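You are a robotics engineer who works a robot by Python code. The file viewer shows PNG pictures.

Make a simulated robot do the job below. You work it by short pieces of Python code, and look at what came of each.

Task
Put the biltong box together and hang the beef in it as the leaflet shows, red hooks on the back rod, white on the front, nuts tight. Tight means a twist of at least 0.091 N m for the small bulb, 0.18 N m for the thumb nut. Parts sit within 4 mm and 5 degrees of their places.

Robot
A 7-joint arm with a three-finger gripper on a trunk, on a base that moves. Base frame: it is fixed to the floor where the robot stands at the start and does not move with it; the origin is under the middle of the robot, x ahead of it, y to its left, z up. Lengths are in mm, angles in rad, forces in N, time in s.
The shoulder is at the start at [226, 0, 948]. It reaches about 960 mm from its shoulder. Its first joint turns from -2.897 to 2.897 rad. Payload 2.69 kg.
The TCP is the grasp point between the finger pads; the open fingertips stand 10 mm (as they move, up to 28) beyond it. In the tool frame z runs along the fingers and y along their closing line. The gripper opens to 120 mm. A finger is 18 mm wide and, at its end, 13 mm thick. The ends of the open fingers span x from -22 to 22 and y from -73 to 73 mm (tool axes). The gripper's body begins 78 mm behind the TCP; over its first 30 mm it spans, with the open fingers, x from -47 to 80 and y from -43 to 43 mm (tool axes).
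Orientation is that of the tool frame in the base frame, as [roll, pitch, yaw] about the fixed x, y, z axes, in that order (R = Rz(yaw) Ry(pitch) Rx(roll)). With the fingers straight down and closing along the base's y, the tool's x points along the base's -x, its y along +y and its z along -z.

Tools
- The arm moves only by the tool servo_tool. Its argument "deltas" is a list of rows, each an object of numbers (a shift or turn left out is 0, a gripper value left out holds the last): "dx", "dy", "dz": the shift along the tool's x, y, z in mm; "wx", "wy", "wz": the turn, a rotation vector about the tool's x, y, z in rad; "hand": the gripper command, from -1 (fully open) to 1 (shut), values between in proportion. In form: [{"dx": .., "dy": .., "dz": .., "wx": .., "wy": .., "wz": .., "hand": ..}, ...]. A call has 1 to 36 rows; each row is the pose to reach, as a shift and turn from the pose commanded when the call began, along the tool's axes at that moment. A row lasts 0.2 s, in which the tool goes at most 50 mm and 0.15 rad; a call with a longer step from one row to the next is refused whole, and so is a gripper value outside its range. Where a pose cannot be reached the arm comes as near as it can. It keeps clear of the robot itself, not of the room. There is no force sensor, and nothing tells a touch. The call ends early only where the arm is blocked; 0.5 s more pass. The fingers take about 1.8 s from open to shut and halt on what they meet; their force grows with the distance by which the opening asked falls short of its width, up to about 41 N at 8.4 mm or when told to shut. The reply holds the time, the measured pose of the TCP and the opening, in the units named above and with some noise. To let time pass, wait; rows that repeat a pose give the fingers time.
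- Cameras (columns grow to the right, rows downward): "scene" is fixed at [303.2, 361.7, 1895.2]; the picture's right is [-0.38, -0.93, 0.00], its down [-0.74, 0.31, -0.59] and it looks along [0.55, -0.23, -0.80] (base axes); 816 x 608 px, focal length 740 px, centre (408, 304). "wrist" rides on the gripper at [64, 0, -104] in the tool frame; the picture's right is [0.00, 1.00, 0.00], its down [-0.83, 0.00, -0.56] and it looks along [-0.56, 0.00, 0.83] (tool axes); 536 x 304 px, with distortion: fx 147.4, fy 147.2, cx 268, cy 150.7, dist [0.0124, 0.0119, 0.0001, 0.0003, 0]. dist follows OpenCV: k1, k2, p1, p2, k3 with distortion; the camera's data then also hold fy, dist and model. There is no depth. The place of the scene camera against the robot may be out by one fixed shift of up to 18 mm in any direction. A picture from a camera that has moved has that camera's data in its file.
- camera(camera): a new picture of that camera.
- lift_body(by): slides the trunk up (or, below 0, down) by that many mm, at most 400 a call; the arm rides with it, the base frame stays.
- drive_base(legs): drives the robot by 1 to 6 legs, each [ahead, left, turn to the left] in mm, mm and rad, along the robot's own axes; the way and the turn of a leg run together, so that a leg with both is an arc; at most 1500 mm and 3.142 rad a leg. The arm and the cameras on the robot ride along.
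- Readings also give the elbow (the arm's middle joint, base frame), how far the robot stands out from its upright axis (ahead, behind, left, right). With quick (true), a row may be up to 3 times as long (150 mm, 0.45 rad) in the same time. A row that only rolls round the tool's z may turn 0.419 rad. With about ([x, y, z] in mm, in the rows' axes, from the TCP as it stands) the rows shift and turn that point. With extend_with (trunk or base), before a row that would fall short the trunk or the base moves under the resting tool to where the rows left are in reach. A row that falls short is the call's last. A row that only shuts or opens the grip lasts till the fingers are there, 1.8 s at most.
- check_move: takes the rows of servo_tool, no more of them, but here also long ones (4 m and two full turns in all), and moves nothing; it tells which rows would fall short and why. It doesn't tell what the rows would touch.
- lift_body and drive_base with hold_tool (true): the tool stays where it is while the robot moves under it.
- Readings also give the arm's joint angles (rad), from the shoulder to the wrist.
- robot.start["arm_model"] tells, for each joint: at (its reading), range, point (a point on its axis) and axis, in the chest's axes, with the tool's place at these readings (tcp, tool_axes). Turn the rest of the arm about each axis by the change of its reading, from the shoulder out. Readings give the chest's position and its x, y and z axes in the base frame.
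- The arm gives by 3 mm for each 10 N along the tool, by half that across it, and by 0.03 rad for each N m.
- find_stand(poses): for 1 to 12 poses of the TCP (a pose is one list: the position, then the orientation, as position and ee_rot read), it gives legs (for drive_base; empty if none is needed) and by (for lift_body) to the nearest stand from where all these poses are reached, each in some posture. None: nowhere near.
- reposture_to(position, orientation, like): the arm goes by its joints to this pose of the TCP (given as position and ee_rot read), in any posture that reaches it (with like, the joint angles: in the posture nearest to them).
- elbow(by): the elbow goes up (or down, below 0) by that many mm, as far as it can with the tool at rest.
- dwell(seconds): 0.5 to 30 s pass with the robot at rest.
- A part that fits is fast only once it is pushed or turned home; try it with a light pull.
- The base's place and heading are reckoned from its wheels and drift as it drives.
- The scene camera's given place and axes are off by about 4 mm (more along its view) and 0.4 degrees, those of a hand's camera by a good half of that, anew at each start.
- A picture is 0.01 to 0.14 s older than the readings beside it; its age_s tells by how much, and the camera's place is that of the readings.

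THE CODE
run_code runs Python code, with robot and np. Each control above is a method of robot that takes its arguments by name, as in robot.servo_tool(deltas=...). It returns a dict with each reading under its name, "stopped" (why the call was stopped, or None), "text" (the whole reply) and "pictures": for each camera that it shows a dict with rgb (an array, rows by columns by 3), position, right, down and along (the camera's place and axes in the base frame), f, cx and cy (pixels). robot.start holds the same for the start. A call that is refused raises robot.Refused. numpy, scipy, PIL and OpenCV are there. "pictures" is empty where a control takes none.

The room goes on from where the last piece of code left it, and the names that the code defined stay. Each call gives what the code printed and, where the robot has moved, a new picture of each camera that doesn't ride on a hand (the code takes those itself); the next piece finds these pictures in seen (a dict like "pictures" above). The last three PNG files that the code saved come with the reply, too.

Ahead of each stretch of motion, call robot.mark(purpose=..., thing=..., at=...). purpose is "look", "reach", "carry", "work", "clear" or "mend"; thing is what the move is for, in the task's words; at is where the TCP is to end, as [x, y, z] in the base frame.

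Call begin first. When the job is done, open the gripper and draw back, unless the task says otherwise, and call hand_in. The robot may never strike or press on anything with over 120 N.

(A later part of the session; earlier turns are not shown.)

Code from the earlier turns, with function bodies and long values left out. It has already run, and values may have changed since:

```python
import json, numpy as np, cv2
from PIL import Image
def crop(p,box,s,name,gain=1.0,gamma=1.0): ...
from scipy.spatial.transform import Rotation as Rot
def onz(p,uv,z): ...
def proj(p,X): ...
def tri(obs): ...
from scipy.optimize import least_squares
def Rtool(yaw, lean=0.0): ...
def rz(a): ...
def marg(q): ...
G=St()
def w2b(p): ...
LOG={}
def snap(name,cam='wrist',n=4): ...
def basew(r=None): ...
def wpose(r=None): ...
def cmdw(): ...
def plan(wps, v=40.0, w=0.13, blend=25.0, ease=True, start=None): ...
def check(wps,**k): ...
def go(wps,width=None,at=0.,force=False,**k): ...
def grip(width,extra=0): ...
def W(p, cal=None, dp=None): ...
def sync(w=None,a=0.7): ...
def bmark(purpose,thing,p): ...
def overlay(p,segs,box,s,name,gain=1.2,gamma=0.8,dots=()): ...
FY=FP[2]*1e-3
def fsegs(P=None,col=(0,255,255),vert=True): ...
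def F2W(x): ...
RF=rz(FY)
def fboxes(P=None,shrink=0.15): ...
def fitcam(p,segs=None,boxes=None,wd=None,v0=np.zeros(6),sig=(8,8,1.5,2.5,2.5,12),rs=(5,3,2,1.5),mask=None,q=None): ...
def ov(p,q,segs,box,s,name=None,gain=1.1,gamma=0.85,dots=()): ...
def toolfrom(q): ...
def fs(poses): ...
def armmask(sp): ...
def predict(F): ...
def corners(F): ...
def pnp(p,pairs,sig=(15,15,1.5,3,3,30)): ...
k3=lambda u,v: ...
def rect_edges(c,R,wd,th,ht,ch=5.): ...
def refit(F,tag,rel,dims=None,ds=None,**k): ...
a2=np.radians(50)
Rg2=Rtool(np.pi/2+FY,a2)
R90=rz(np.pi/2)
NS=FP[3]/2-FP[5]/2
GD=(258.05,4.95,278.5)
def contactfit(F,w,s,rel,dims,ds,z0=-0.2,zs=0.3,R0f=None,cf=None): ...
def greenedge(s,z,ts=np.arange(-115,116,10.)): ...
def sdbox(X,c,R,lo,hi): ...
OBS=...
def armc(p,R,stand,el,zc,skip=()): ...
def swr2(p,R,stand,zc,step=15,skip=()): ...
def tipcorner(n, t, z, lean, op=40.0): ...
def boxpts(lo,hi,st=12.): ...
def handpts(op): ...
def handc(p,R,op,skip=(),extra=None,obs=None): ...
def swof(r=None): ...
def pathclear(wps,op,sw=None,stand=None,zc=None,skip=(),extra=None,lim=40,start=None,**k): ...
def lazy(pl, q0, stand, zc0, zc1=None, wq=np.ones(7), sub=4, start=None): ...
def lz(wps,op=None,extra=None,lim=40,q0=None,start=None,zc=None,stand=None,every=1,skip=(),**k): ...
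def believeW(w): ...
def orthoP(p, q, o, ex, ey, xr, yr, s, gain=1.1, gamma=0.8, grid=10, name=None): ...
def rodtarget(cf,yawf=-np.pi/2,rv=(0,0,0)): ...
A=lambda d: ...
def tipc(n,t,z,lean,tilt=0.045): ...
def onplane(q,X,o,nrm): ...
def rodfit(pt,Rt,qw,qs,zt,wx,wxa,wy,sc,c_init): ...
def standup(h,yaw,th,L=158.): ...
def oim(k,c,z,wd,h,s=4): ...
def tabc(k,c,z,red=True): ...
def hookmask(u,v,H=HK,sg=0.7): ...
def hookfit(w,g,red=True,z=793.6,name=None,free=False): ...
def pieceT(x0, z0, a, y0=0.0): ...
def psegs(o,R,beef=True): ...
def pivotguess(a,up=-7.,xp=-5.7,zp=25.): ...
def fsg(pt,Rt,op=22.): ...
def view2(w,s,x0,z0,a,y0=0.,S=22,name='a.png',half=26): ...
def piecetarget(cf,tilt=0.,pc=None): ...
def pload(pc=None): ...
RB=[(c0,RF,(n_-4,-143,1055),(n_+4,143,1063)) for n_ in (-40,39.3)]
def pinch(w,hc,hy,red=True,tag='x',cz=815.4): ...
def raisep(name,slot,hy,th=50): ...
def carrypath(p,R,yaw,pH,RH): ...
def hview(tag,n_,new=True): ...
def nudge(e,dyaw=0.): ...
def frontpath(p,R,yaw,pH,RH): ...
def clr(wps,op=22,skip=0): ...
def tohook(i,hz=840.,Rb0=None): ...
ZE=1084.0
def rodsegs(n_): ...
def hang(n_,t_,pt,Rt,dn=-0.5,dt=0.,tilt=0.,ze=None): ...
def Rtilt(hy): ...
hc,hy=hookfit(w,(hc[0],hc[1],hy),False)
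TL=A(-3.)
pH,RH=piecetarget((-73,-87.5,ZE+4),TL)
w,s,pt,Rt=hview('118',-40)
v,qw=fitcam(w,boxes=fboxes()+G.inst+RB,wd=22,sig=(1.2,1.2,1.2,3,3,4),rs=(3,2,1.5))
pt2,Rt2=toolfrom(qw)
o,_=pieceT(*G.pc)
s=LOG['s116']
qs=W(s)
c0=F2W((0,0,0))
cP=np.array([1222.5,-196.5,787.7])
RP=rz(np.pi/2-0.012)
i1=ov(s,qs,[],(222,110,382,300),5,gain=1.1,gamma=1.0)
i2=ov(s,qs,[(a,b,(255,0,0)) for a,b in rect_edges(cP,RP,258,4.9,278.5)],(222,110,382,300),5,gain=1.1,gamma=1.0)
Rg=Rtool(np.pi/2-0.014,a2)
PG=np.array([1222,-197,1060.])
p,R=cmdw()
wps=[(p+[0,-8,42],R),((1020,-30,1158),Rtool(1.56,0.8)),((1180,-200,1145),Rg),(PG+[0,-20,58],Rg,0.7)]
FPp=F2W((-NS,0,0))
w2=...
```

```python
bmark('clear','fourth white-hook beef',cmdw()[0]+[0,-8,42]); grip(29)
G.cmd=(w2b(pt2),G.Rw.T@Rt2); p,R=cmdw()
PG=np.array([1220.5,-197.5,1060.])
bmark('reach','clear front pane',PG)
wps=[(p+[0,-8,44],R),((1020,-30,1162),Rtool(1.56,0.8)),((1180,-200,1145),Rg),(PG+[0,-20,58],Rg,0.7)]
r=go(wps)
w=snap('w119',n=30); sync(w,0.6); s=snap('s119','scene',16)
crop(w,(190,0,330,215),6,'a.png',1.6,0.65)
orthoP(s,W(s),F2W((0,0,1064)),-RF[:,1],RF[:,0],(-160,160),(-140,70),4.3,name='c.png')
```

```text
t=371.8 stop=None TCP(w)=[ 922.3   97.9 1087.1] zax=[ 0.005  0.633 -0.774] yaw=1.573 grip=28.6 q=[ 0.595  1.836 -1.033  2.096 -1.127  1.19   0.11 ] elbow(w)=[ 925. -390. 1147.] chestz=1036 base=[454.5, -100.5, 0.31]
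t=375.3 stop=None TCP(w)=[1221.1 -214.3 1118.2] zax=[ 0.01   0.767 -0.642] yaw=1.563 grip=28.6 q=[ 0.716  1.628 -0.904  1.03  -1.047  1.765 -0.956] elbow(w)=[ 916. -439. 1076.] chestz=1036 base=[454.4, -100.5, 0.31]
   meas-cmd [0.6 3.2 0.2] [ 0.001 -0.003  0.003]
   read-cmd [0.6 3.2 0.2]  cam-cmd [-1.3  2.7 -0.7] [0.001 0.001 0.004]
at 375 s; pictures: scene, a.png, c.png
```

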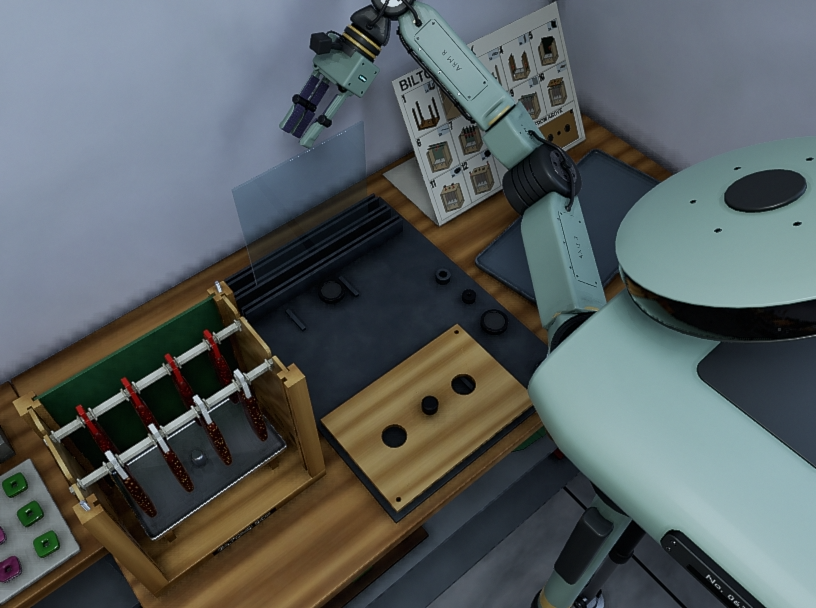

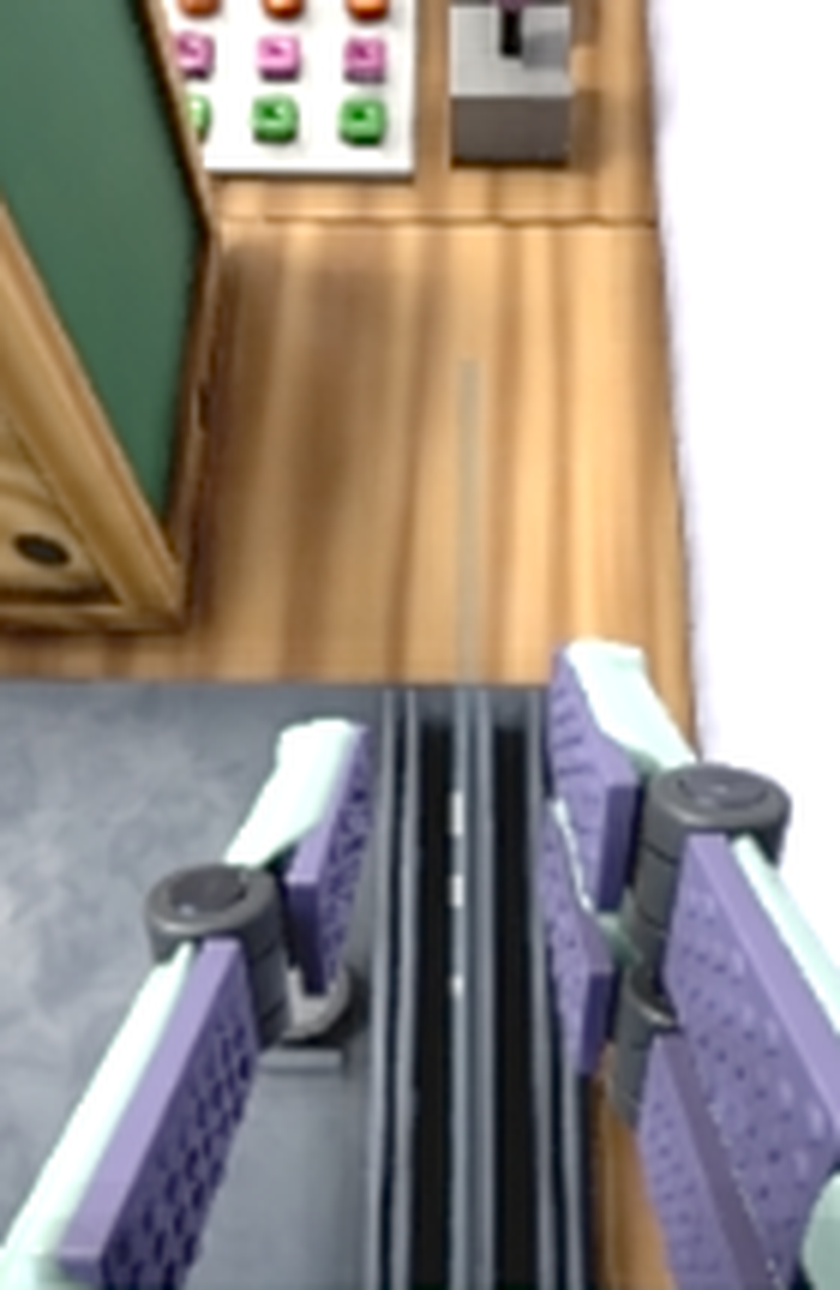

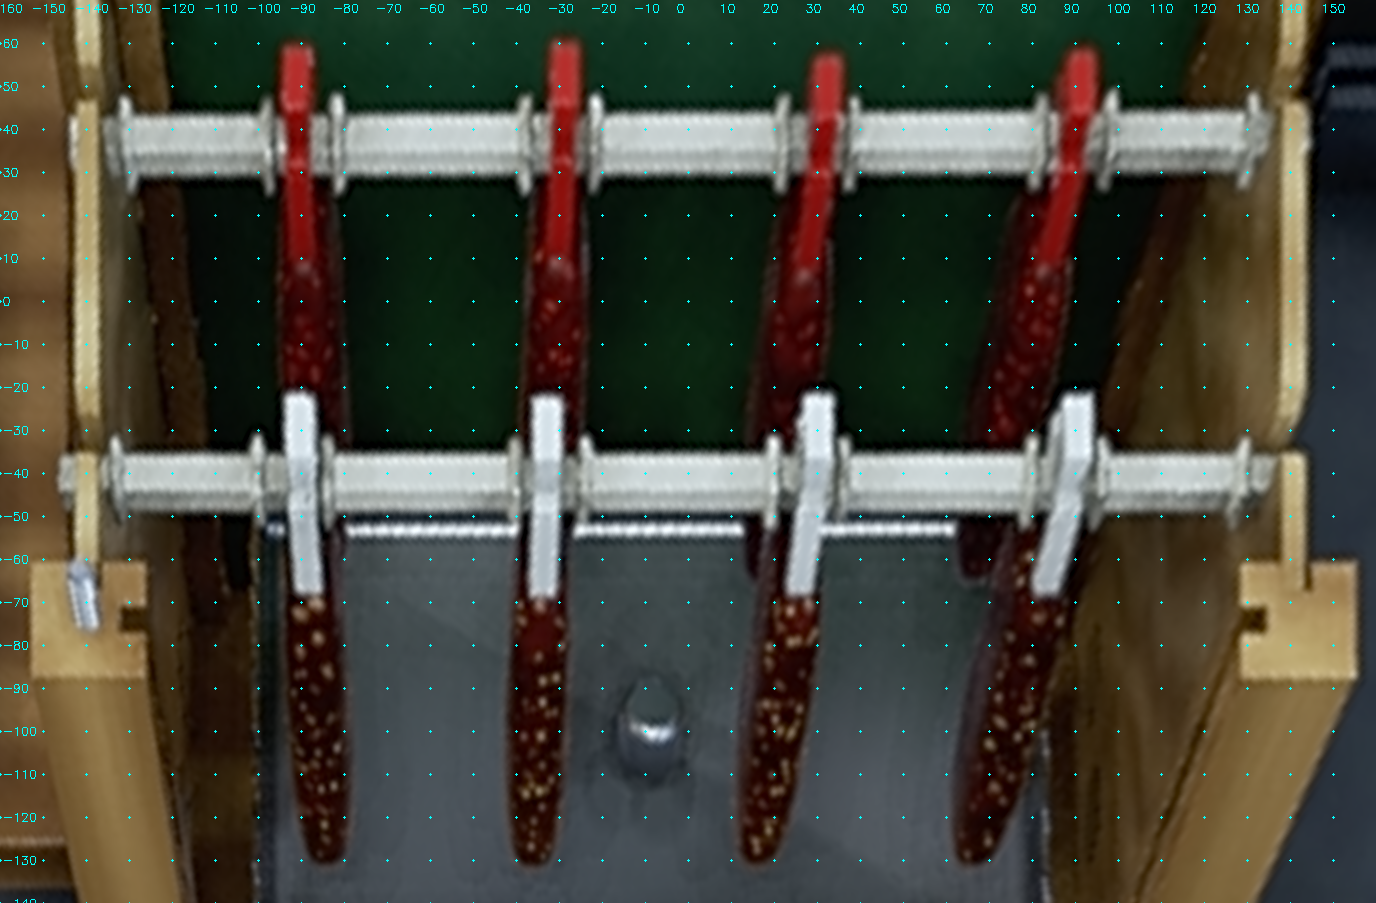

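```python
q=W(w); qs=W(s)
e1=onz(q,(190+469/6,359/6),1066.2); e2=onz(q,(190+464/6,950/6),1066.2); print(e1,e2)
print(tri([(q,(190+469/6,359/6)),(W(LOG['s116']),(222+53/5,110+401/5))]))
print(toolfrom(q)[0],cmdw()[0],wpose()[0])
# the same for the green panel, for comparison
q9=W(LOG['w49']); print(onz(q9,(190+474/6,367/6),1066.2), toolfrom(q9)[0])
a=w['rgb']; 
for y in (62,70,80,90,100,110): print(y,(a[y,262:275,2]-0.5*a[y,262:275,0]).round(0))
print((a[55:66,268,2]-0.5*a[55:66,268,0]).round(0))
i2=ov(s,qs,[(a,b,(255,0,0)) for a,b in rect_edges(np.array([1220.5,-197.5,787.7]),RP,258,4.9,278.5)]+fsg(*toolfrom(q),28.6),(222,90,382,300),5,'a.png',gain=1.1,gamma=1.0)
```

```text
[1222.346  -69.402 1066.2  ] [1220.447 -214.73  1066.2  ]
(array([1222.265,  -68.446, 1065.209]), [array([-0.1,  0.1]), array([-0.1, -0. ])])
[1219.163 -214.849 1117.327] [1220.264 -215.741 1117.858] [1221.052 -214.288 1118.2  ]
[1271.253  -71.936 1066.2  ] [1266.48  -219.81  1121.649]
62 [-10.  -9.  -7.  -3.   2.   6.   7.   5.   0.  -8. -15. -18. -19.]
70 [-11. -11.  -9.  -5.  -2.   4.   6.   4.  -1.  -9. -15. -18. -18.]
80 [-11. -11. -10.  -6.  -1.   4.   7.   5.  -1.  -9. -14. -15. -16.]
90 [-11. -11.  -9.  -4.   0.   5.   6.   1.  -4. -11. -15. -17. -17.]
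100 [-11. -11.  -9.  -4.   1.   7.   8.   3.  -3. -10. -13. -13. -11.]
110 [-13. -13. -10.  -5.  -0.   6.   7.   2.  -6. -13. -16. -16. -13.]
[-11. -12. -12.  -9.  -4.   1.   6.   7.   7.   7.   7.]
at 375 s; pictures: a.png
```

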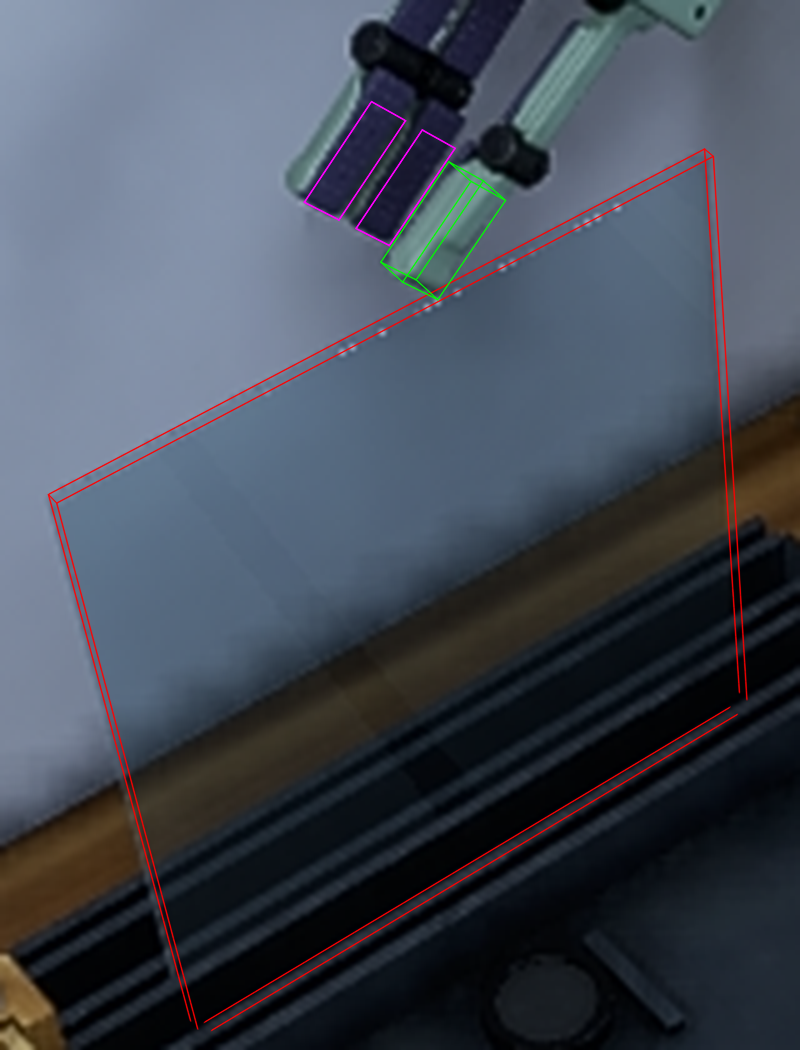

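```python
believeW(w); PG=np.array([1220.8,-197.5,1059.5]); Rg=Rtool(np.pi/2-0.013,a2)
r=go([(PG+[0,-6,38],Rg),(PG,Rg,0.6)],width=16,v=18,blend=12)
w=snap('w120',n=20); sync(w,0.4)
a=w['rgb']; print(onz(W(w),(268,60),1066)); 
r=grip(0)
w2=snap('w121',n=20); sync(w2,0); s=snap('s121','scene',16)
a=overlay(w,[],(235,20,300,160),7,None,1.2,0.8); b=overlay(w2,[],(235,20,300,160),7,None,1.2,0.8)
i2=ov(s,W(s),[(a_,b_,(255,0,0)) for a_,b_ in rect_edges(np.array([1220.5,-197.5,787.7]),RP,258,4.9,278.5)],(222,100,382,296),5,gain=1.1,gamma=1.0)
Image.fromarray(np.hstack([a,b,i2])).save('a.png')
```

```text
t=377.0 stop=None TCP(w)=[1224.6 -198.6 1061.9] zax=[ 0.01   0.767 -0.642] yaw=1.563 grip=15.4 q=[ 0.74   1.518 -0.948  1.155 -1.091  1.682 -0.956] elbow(w)=[ 914. -447. 1037.] chestz=1036 base=[454.4, -100.5, 0.31]
   meas-cmd [ 3.8 -1.1  2.4] [ 0.001 -0.003  0.002]
   read-cmd [ 3.8 -1.1  2.4]  cam-cmd [ 2.4 -2.6 -0.7] [-0.    -0.     0.004]
[1225.296 -119.318 1066.   ]
t=378.0 stop=None TCP(w)=[1224.8 -198.5 1061.8] zax=[ 0.011  0.766 -0.643] yaw=1.572 grip=5.3 q=[ 0.74   1.518 -0.948  1.155 -1.093  1.682 -0.963] elbow(w)=[ 914. -447. 1037.] chestz=1036 base=[454.5, -100.5, 0.31]
   read-cmd [ 2.8 -0.3  2. ]  cam-cmd [ 1.4  0.2 -0.3] [ 0.002 -0.006  0.005]
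at 378 s; pictures: scene, a.png
```

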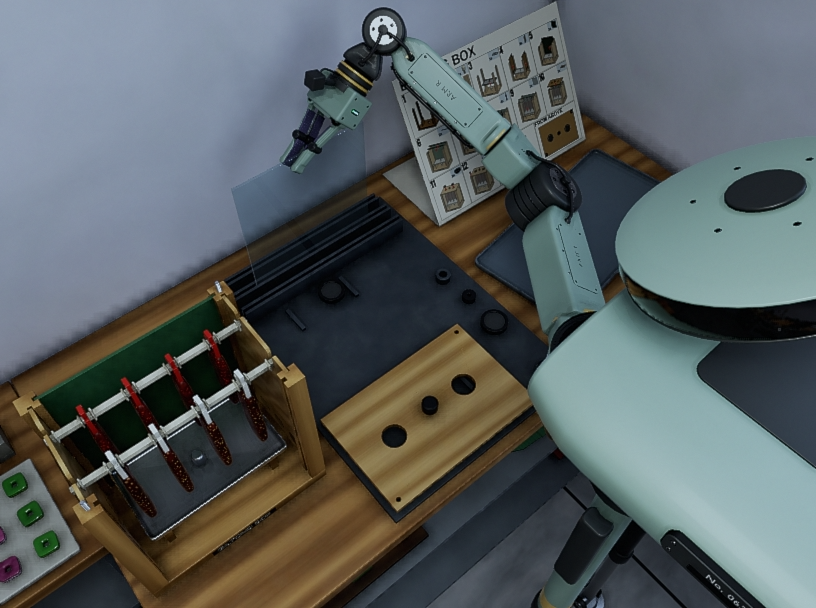

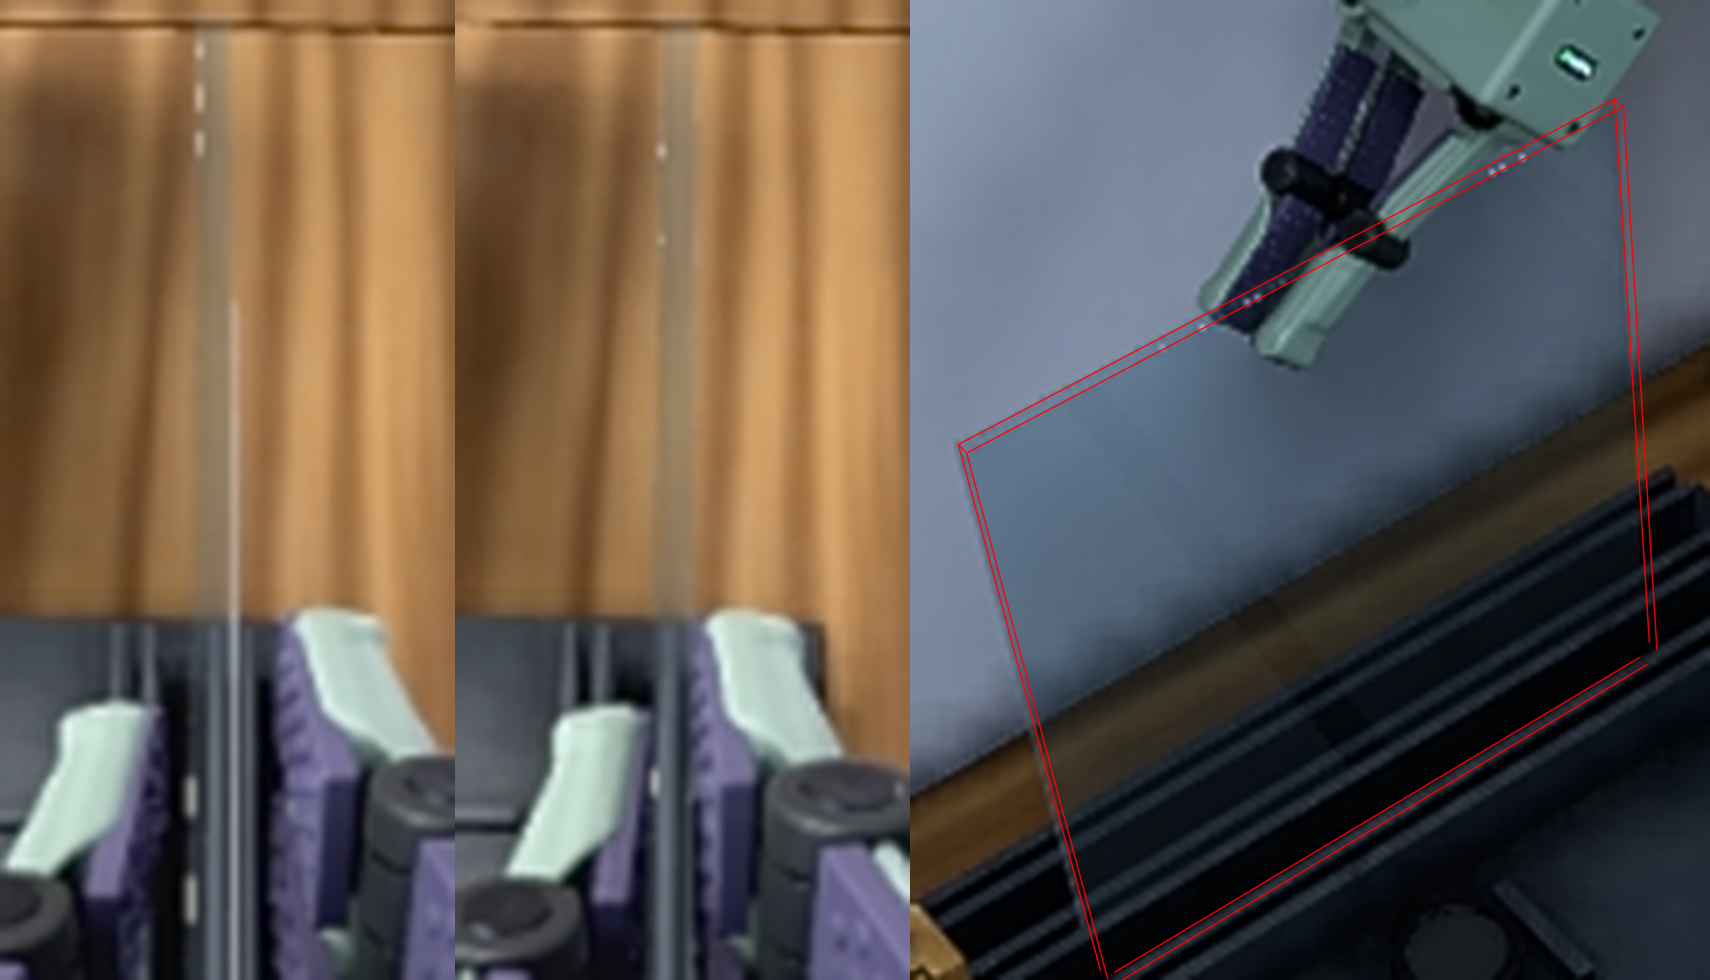

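```python
print(Rg2.round(3), FY)
p,R=cmdw(); print(p)
Rl2=Rot.from_euler('y',-a2).as_matrix()@np.diag([1.,-1,-1])
PL=(boxpts((-129,-2.5,-273),(129,2.5,6),20))@Rl2.T
wps=[(p+[0.5,0,56],Rg,0.5),((1130,-190,1190),Rg2),((965,-150,1355),Rg2),((880,-40,1392),Rg2),((FPp[0]-1,FPp[1]-45,1384),Rg2),((FPp[0],FPp[1]-6,1376),Rg2,0.6)]
print(check(wps,blend=24))
OB2={k:v for k,v in OBS.items() if k!='pane'}
O=lazy(plan(wps,blend=24),G.last['joint angles'],basew(),1037)
b=basew(); sh=np.array([b[0]+226.5*np.cos(b[2]),b[1]+226.5*np.sin(b[2]),1037])
for x in O[1::2]:
    p_,R_,u,sw,q,e,zc=x; X=p_+PL@R_.T; wr=p_-235.4*R_[:,2]
    d=min(np.linalg.norm(X[:,None]-np.linspace(a,c,15)[None],axis=2).min()-rad for a,c,rad in((sh,e,55),(e,e,70),(e,wr,50)))
    print('%.2f'%u,p_.round(),'sw',round(np.degrees(sw)),e.round(),q.round(2),'m%.2f'%marg(np.r_[q[:6],0]),'arm %.0f'%d,{k:round(sdbox(X,*bb).min()) for k,bb in OB2.items() if sdbox(X,*bb).min()<60})
```

```text
[[ 0.008  1.     0.01 ]
 [ 0.643 -0.013  0.766]
 [ 0.766  0.    -0.643]] -0.012598328801305557
[1222.04  -198.254 1059.835]
(24, 'every row is in reach')
0.35 [1222. -198. 1079.] sw 123 [ 915. -445. 1048.] [ 0.74  1.54 -0.93  1.15 -1.08  1.7  -0.94] m0.30 arm 90 {}
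1.07 [1214. -198. 1121.] sw 123 [ 916. -440. 1074.] [ 0.72  1.61 -0.9   1.11 -1.05  1.74 -0.9 ] m0.27 arm 86 {}
1.74 [1154. -192. 1171.] sw 124 [ 894. -465. 1086.] [ 0.81  1.64 -0.83  1.3  -0.97  1.73 -0.73] m0.27 arm 80 {}
2.20 [1097. -182. 1223.] sw 125 [ 878. -478. 1109.] [ 0.86  1.7  -0.75  1.41 -0.88  1.73 -0.58] m0.27 arm 75 {}
2.53 [1043. -169. 1277.] sw 125 [ 864. -480. 1141.] [ 0.89  1.79 -0.67  1.46 -0.79  1.74 -0.45] m0.27 arm 69 {}
2.86 [ 988. -156. 1332.] sw 126 [ 849. -475. 1179.] [ 0.91  1.89 -0.58  1.46 -0.71  1.74 -0.33] m0.26 arm 64 {}
3.33 [ 937. -114. 1367.] sw 123 [ 839. -462. 1213.] [ 0.9   1.99 -0.53  1.49 -0.65  1.68 -0.21] m0.17 arm 68 {'frame': 31}
3.87 [ 891.  -54. 1387.] sw 114 [ 833. -439. 1245.] [ 0.87  2.1  -0.51  1.54 -0.62  1.58 -0.09] m0.06 arm 76 {'frame': 29}
4.32 [ 878.   21. 1389.] sw 99 [ 839. -400. 1273.] [ 0.77  2.2  -0.6   1.54 -0.64  1.46 -0.04] m-0.04 arm 86 {'frame': 31}
4.73 [ 876.  100. 1386.] sw 84 [ 844. -350. 1298.] [ 0.62  2.31 -0.74  1.48 -0.66  1.35 -0.02] m-0.14 arm 93 {'frame': 28}
5.41 [ 876.  167. 1381.] sw 74 [ 845. -302. 1315.] [ 0.46  2.39 -0.89  1.41 -0.68  1.27 -0.01] m-0.23 arm 97 {'frame': 23, 'stud2': 34}
6.00 [ 876.  190. 1376.] sw 72 [ 845. -285. 1319.] [ 0.4   2.41 -0.96  1.39 -0.68  1.24 -0.01] m-0.25 arm 99 {'frame': 18, 'stud2': 11}
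at 378 s; pictures: scene
```

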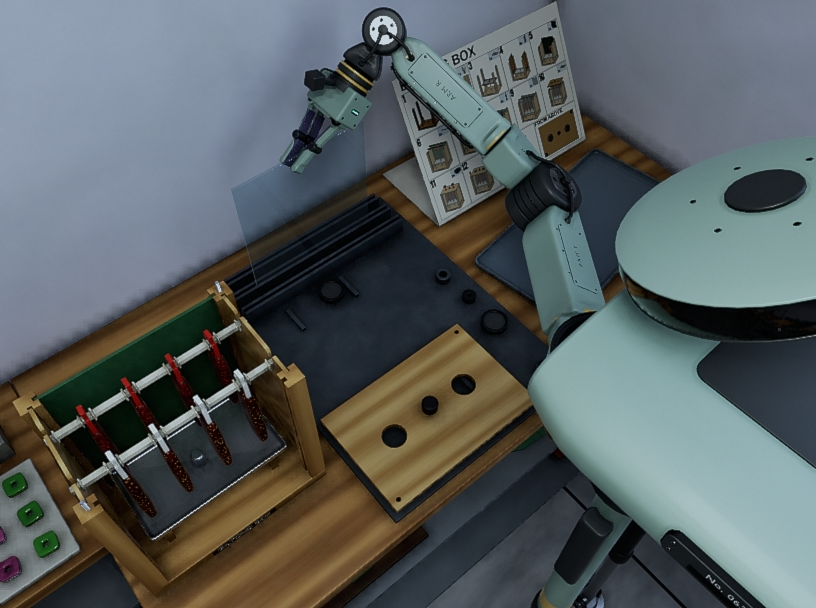

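```python
bmark('carry','clear front pane',(FPp[0],FPp[1],1078))
wps[-1]=((FPp[0],FPp[1]-5,1374),Rg2,0.6)
r=go(wps,blend=24)
w=snap('w122',n=16); s=snap('s122','scene',20); sync(w,0.5)
p,R=cmdw(); R0p=R@Rl2; cp=p+R0p@np.array([0,0,5.5-278.5])
overlay(w,fsegs(vert=False),(160,0,400,220),5,'a.png',1.1,0.85)
i1=ov(s,W(s),[],(20,130,320,530),2.7,None,1.3,0.85); i2=ov(s,W(s),fsegs(vert=False)+[(a,b,(255,0,0)) for a,b in rect_edges(cp,R0p,258,4.9,278.5)],(20,130,320,530),2.7,None,1.3,0.85)
Image.fromarray(np.hstack([i1,i2])).save('b.png')
```

```text
t=383.3 stop=None TCP(w)=[ 876.5  193.1 1373.1] zax=[ 0.009  0.764 -0.645] yaw=1.559 grip=5.3 q=[-0.01   2.08  -0.665  1.375 -1.286  1.609  0.237] elbow(w)=[ 920. -202. 1237.] chestz=1035 base=[454.5, -100.5, 0.31]
   meas-cmd [ 0.4  2.4 -0.9] [-0.003 -0.     0.001]
   read-cmd [ 0.4  2.4 -0.9]  cam-cmd [-1.2  0.8 -1.2] [-0.002  0.001 -0.003]
at 383 s; pictures: scene, a.png, b.png
```

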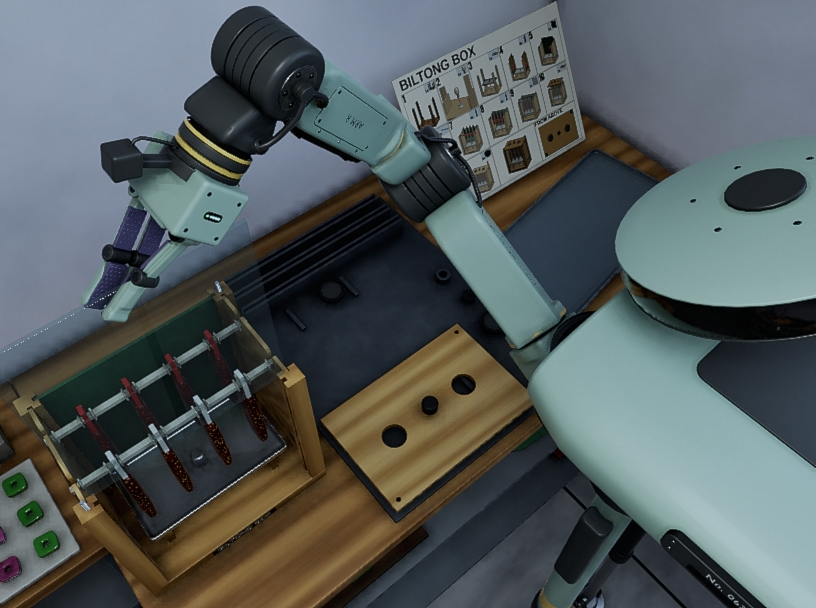

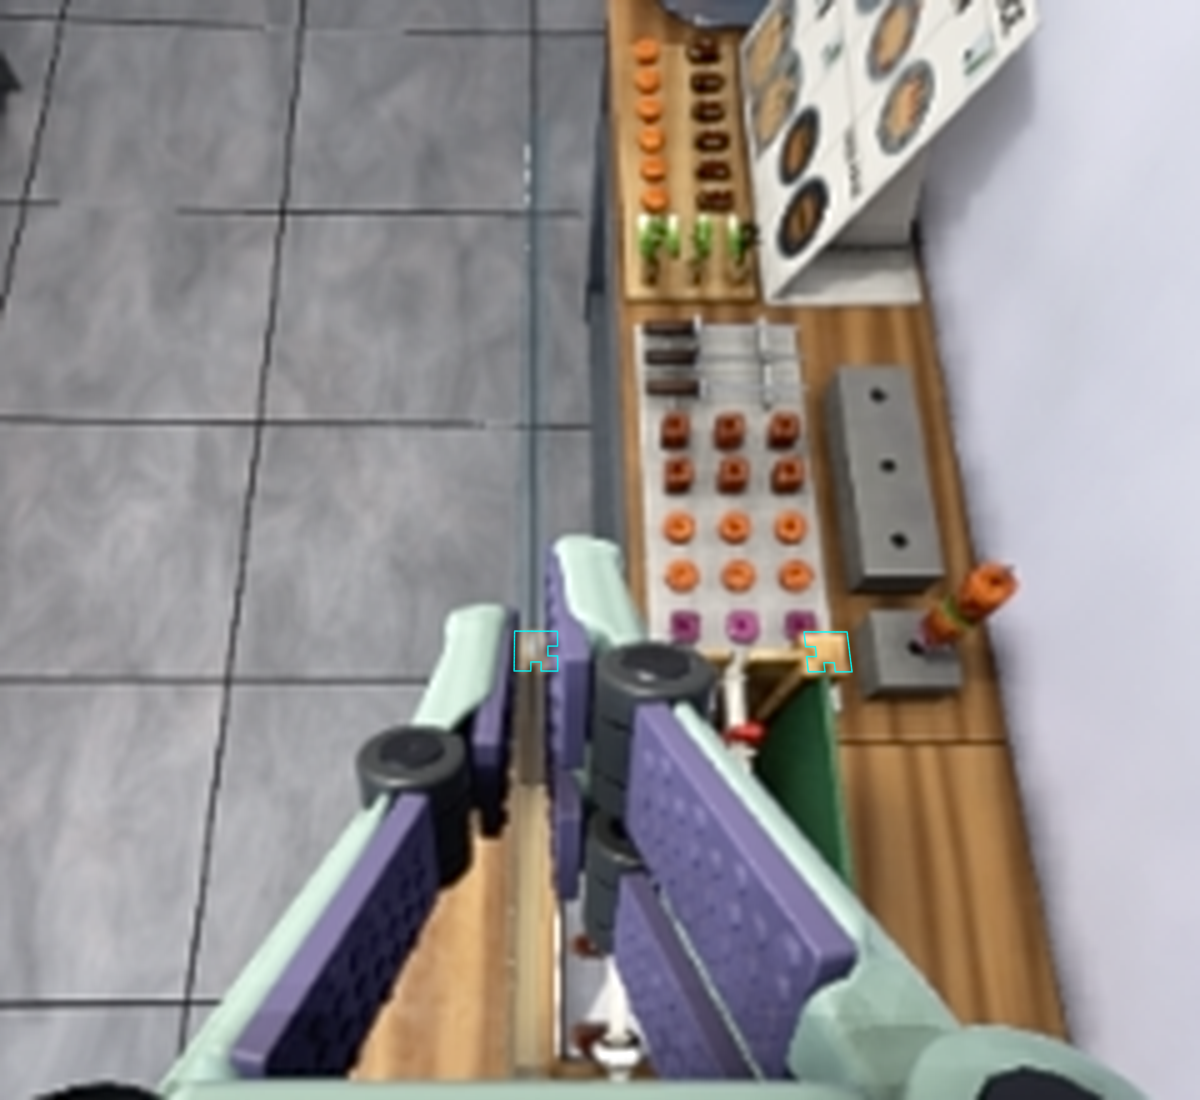

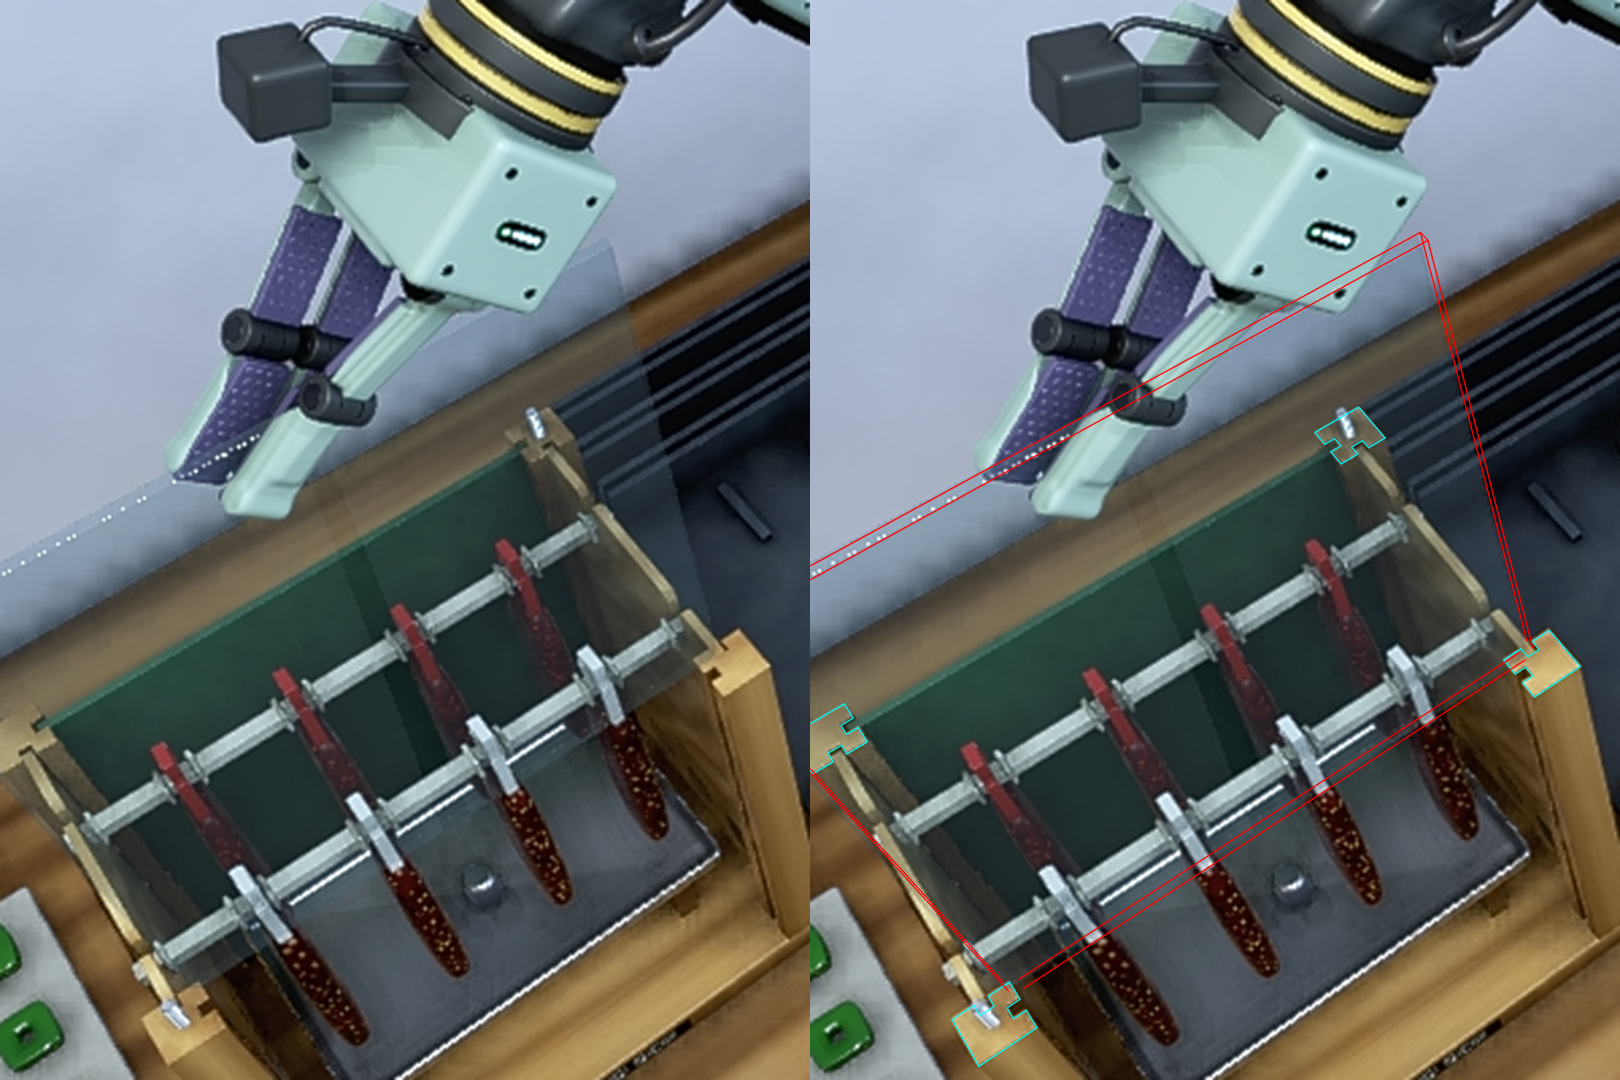

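```python
ref=(LOG['s119']['rgb']+LOG['s121']['rgb'])/2
def pdiff(s,ref=ref):
    a=s['rgb']; reg=(slice(420,520),slice(330,420)); 
    k=[np.median(a[reg][...,c]/np.maximum(ref[reg][...,c],1)) for c in range(3)]
    d=a/np.array(k)-ref; p=dict(s); p['rgb']=np.clip(110+d*4,0,255); return p,k
pd_,k=pdiff(s); print(k)
sg=fsegs(vert=False)+[(a,b,(255,0,0)) for a,b in rect_edges(cp,R0p,258,4.9,278.5)]
ov(pd_,W(s),[],(0,200,320,530),3.6,'a.png',1.0,1.0)
i=[ov(pd_,W(s),sg_,bx,12,None,1.0,1.0) for sg_ in ([],sg) for bx in ((55,465,115,520),(250,335,310,390))]
Image.fromarray(np.vstack([np.hstack(i[:2]),np.hstack(i[2:])])).save('b.png')
```

```text
[np.float32(1.0007396), np.float32(1.001359), np.float32(1.0046732)]
at 383 s; pictures: a.png, b.png
```

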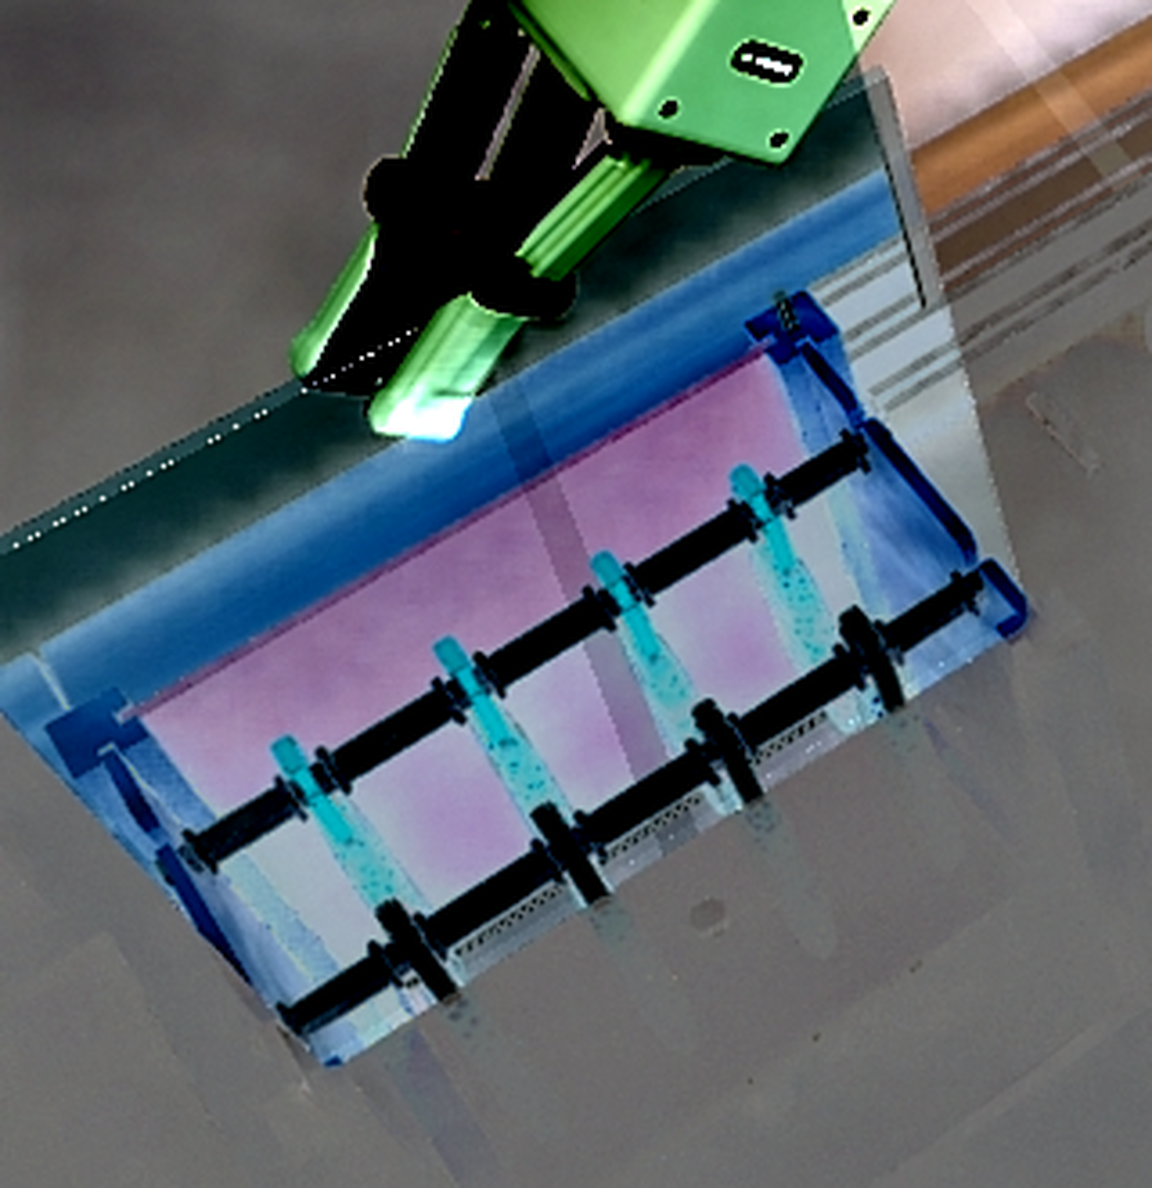

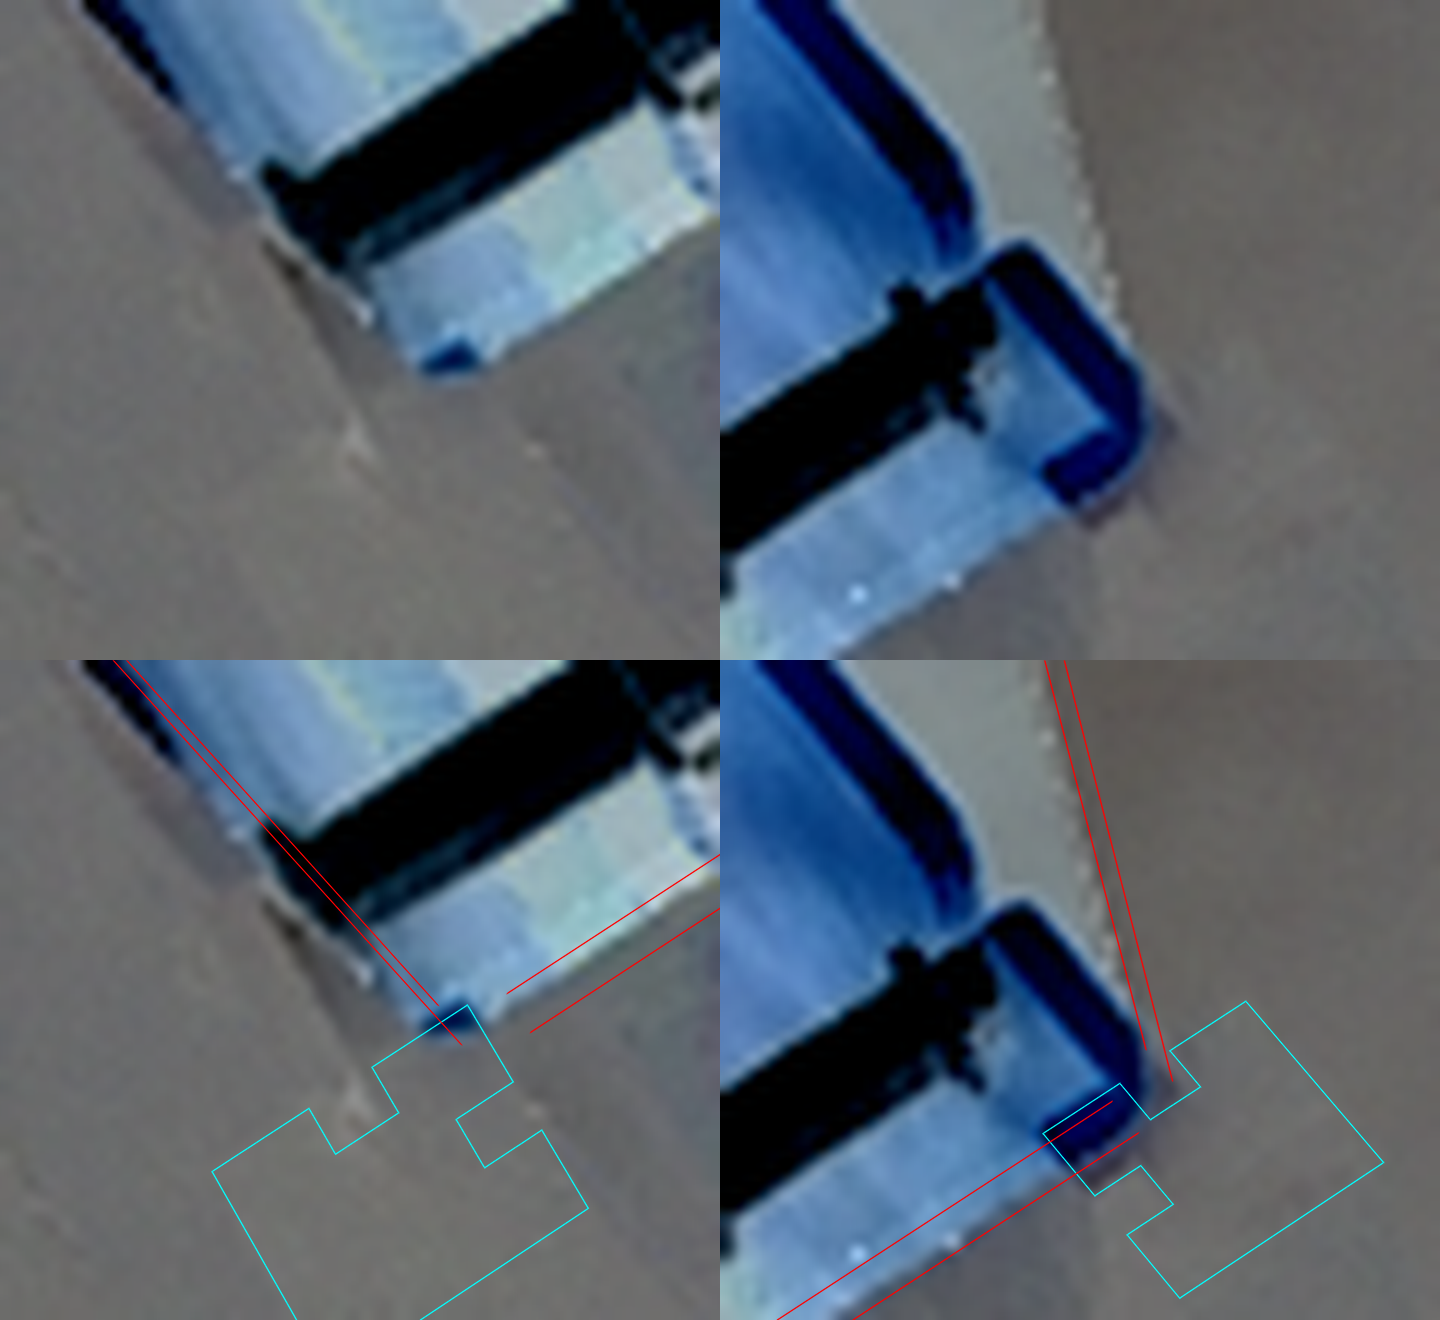

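```python
from scipy.special import erf
def silh(c,R,d):
    a,t,h=d[0]/2,d[1]/2,d[2]; L=lambda *x:c+R@np.array(x,float)   # pane axes: x = +t (left), y = -n (front), z up
    return {'bot':(L(-a+9,t,0),L(a-9,t,0)),'right':(L(-a,t,10),L(-a,t,h-4)),'left':(L(a,-t,10),L(a,-t,190)),'top':(L(-a+4,-t,h),L(a-30,-t,h))}
def edgefit(s,ref,a3,b3,inside,mask,rad=3.5):
    q=W(s); a,b=proj(q,a3),proj(q,b3); L=np.linalg.norm(b-a); tg=(b-a)/L; nr=np.array([-tg[1],tg[0]])
    if (proj(q,inside)-a)@nr<0: nr=-nr
    yy,xx=np.mgrid[0:608,0:816]; P=np.stack([xx+.5,yy+.5],-1)-a; f=P@tg/L; d=P@nr; off=np.zeros(2)
    for it in range(3):
        m=(f>0)&(f<1)&(np.abs(d-off[0]*(1-f)-off[1]*f)<(rad if it else rad+1.5))&~mask&(xx>1)
        I,Rf,ff,dd=s['rgb'][m],ref[m],f[m],d[m]
        def res(x):
            cv=0.5*(1+erf((dd-x[0]*(1-ff)-x[1]*ff)/0.55/1.414))[:,None]; B=Rf*x[6]
            return (I-B-cv*(x[3:6]-x[2]*B)).ravel()
        r=least_squares(res,[off[0],off[1],0.3,25,30,35,1.],loss='cauchy',f_scale=3.); off=r.x[:2]
    f0,f1=ff.min(),ff.max(); pts=[a+fx*(b-a)+nr*(off[0]*(1-fx)+off[1]*fx) for fx in (f0*0.8+f1*0.2,f0*0.2+f1*0.8)]
    return pts,nr,r.x,m.sum()
def paneobs(s,c,R,ref,dims=GD,verbose=True):
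    mk=armmask(s)|armmask0; E={}
    for k,(a,b) in silh(c,R,dims).items():
        E[k]=edgefit(s,ref,a,b,c+R[:,2]*140,mk)
        if verbose: print(k,E[k][2].round(2),E[k][3])
    return E
armmask0=np.zeros((608,816),bool); armmask0[:290,228:262]=True
print(R0p.round(3))
E=paneobs(s,cp,R0p,LOG['s119']['rgb'])
def lres(q,E,c,R,d):
    o=[]
    for k,(a,b) in silh(c,R,d).items():
        if k not in E: continue
        a,b=proj(q,a),proj(q,b); tg=(b-a)/np.linalg.norm(b-a); nr=np.array([-tg[1],tg[0]]); o+=[(p-a)@nr for p in E[k][0]]
    return np.array(o)
def panefit(s,E,pt,Rt,rel=(0,0,-5.5),ts=(1.,1.,1.),rs=(4,12,4),ds=(.3,.1,.5),relsd=(3,0.4,1.3),extra=None,verbose=True):
    q=W(s); R0_=Rt@Rl2
    def pan(v):
        R=Rot.from_rotvec(v[3:6]*1e-3).as_matrix()@R0_; d=np.array(GD)+v[9:12]; p=pt+v[:3]
        return p-R@(np.array(rel)+v[6:9])-R[:,2]*d[2],R,d
    sig=np.r_[ts,rs[1],rs[0],rs[2],relsd,ds]
    r=least_squares(lambda v:np.r_[lres(q,E,*pan(v))/0.15,v/sig,extra(*pan(v)) if extra else []],np.zeros(12),x_scale=sig); v=r.x; c,R,d=pan(v)
    C=np.linalg.inv(r.jac.T@r.jac); J=np.array([(pan(v+1e-3*e)[0]-c)/1e-3 for e in np.eye(12)]).T
    F=dict(c=c,R=R,dims=d,pt=pt+v[:3],Rt=Rt,segs=rect_edges(c,R,*d))
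    if verbose: print('v',v.round(2),'\nres',(r.fun[:2*len(E)]*0.15).round(2),'foot sd',np.sqrt(np.diag(J@C@J.T)).round(2),'\ncorners',corners(F),'rot',(Rot.from_matrix(R@(RF@R90).T).as_rotvec()*1e3).round(1))
    return F
pt,Rt=toolfrom(W(w)); print(pt,wpose()[0],cmdw()[0])
F4=panefit(s,E,pt,Rt); F4b=panefit(s,E,*cmdw())
v,qw=fitcam(w,boxes=fboxes()+G.inst+RB,wd=5,sig=(1.5,1.5,1.5,3,3,4),rs=(3,2,1.5))
```

```text
[[ 0.013 -1.     0.   ]
 [ 1.     0.013  0.001]
 [-0.001  0.     1.   ]]
bot [10.22 12.14  0.39  6.6  14.39 18.33  0.99] 1505
right [  50.5  -363.96    0.41    9.29   12.8    16.37    0.99] 852
left [-2.57 -3.57  0.28  7.52 14.25 17.7   0.98] 719
top [ 0.47 -1.11  0.67 64.15 77.31 89.41  0.99] 489
[ 874.983  191.514 1372.819] [ 876.529  193.071 1373.1  ] [ 875.961  191.481 1373.48 ]
v [ -86.    -39.27  -18.81  971.78 -432.92  206.23   57.89  -13.51  -77.81    1.05    2.29    7.37] 
res [ 10.45 -11.26  -0.76   3.58  30.15 -31.01   8.91  -6.75] foot sd [1.12 0.88 1.71] 
corners [array([-68.9 ,  21.93,  22.2 ]), array([-159.82,  164.31,  218.65])] rot [ 970.8 -430.9  203.1]
v [ -86.82  -39.19  -19.36  972.68 -431.27  204.32   58.2   -13.67  -77.62    1.05    2.29    7.37] 
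res [ 10.44 -11.25  -0.73   3.57  30.15 -31.01   8.92  -6.76] foot sd [1.12 0.88 1.72] 
corners [array([-68.7 ,  22.24,  21.98]), array([-159.74,  164.4 ,  218.54])] rot [ 971.8 -431.   203.5]
fit [ 0.77  0.7   0.47  1.68 -1.45 -0.28] n 13 med 0.14 sd [1.62 1.62 1.65 3.44 3.27 3.8 ]
at 383 s; pictures: none, as the robot has not moved
```

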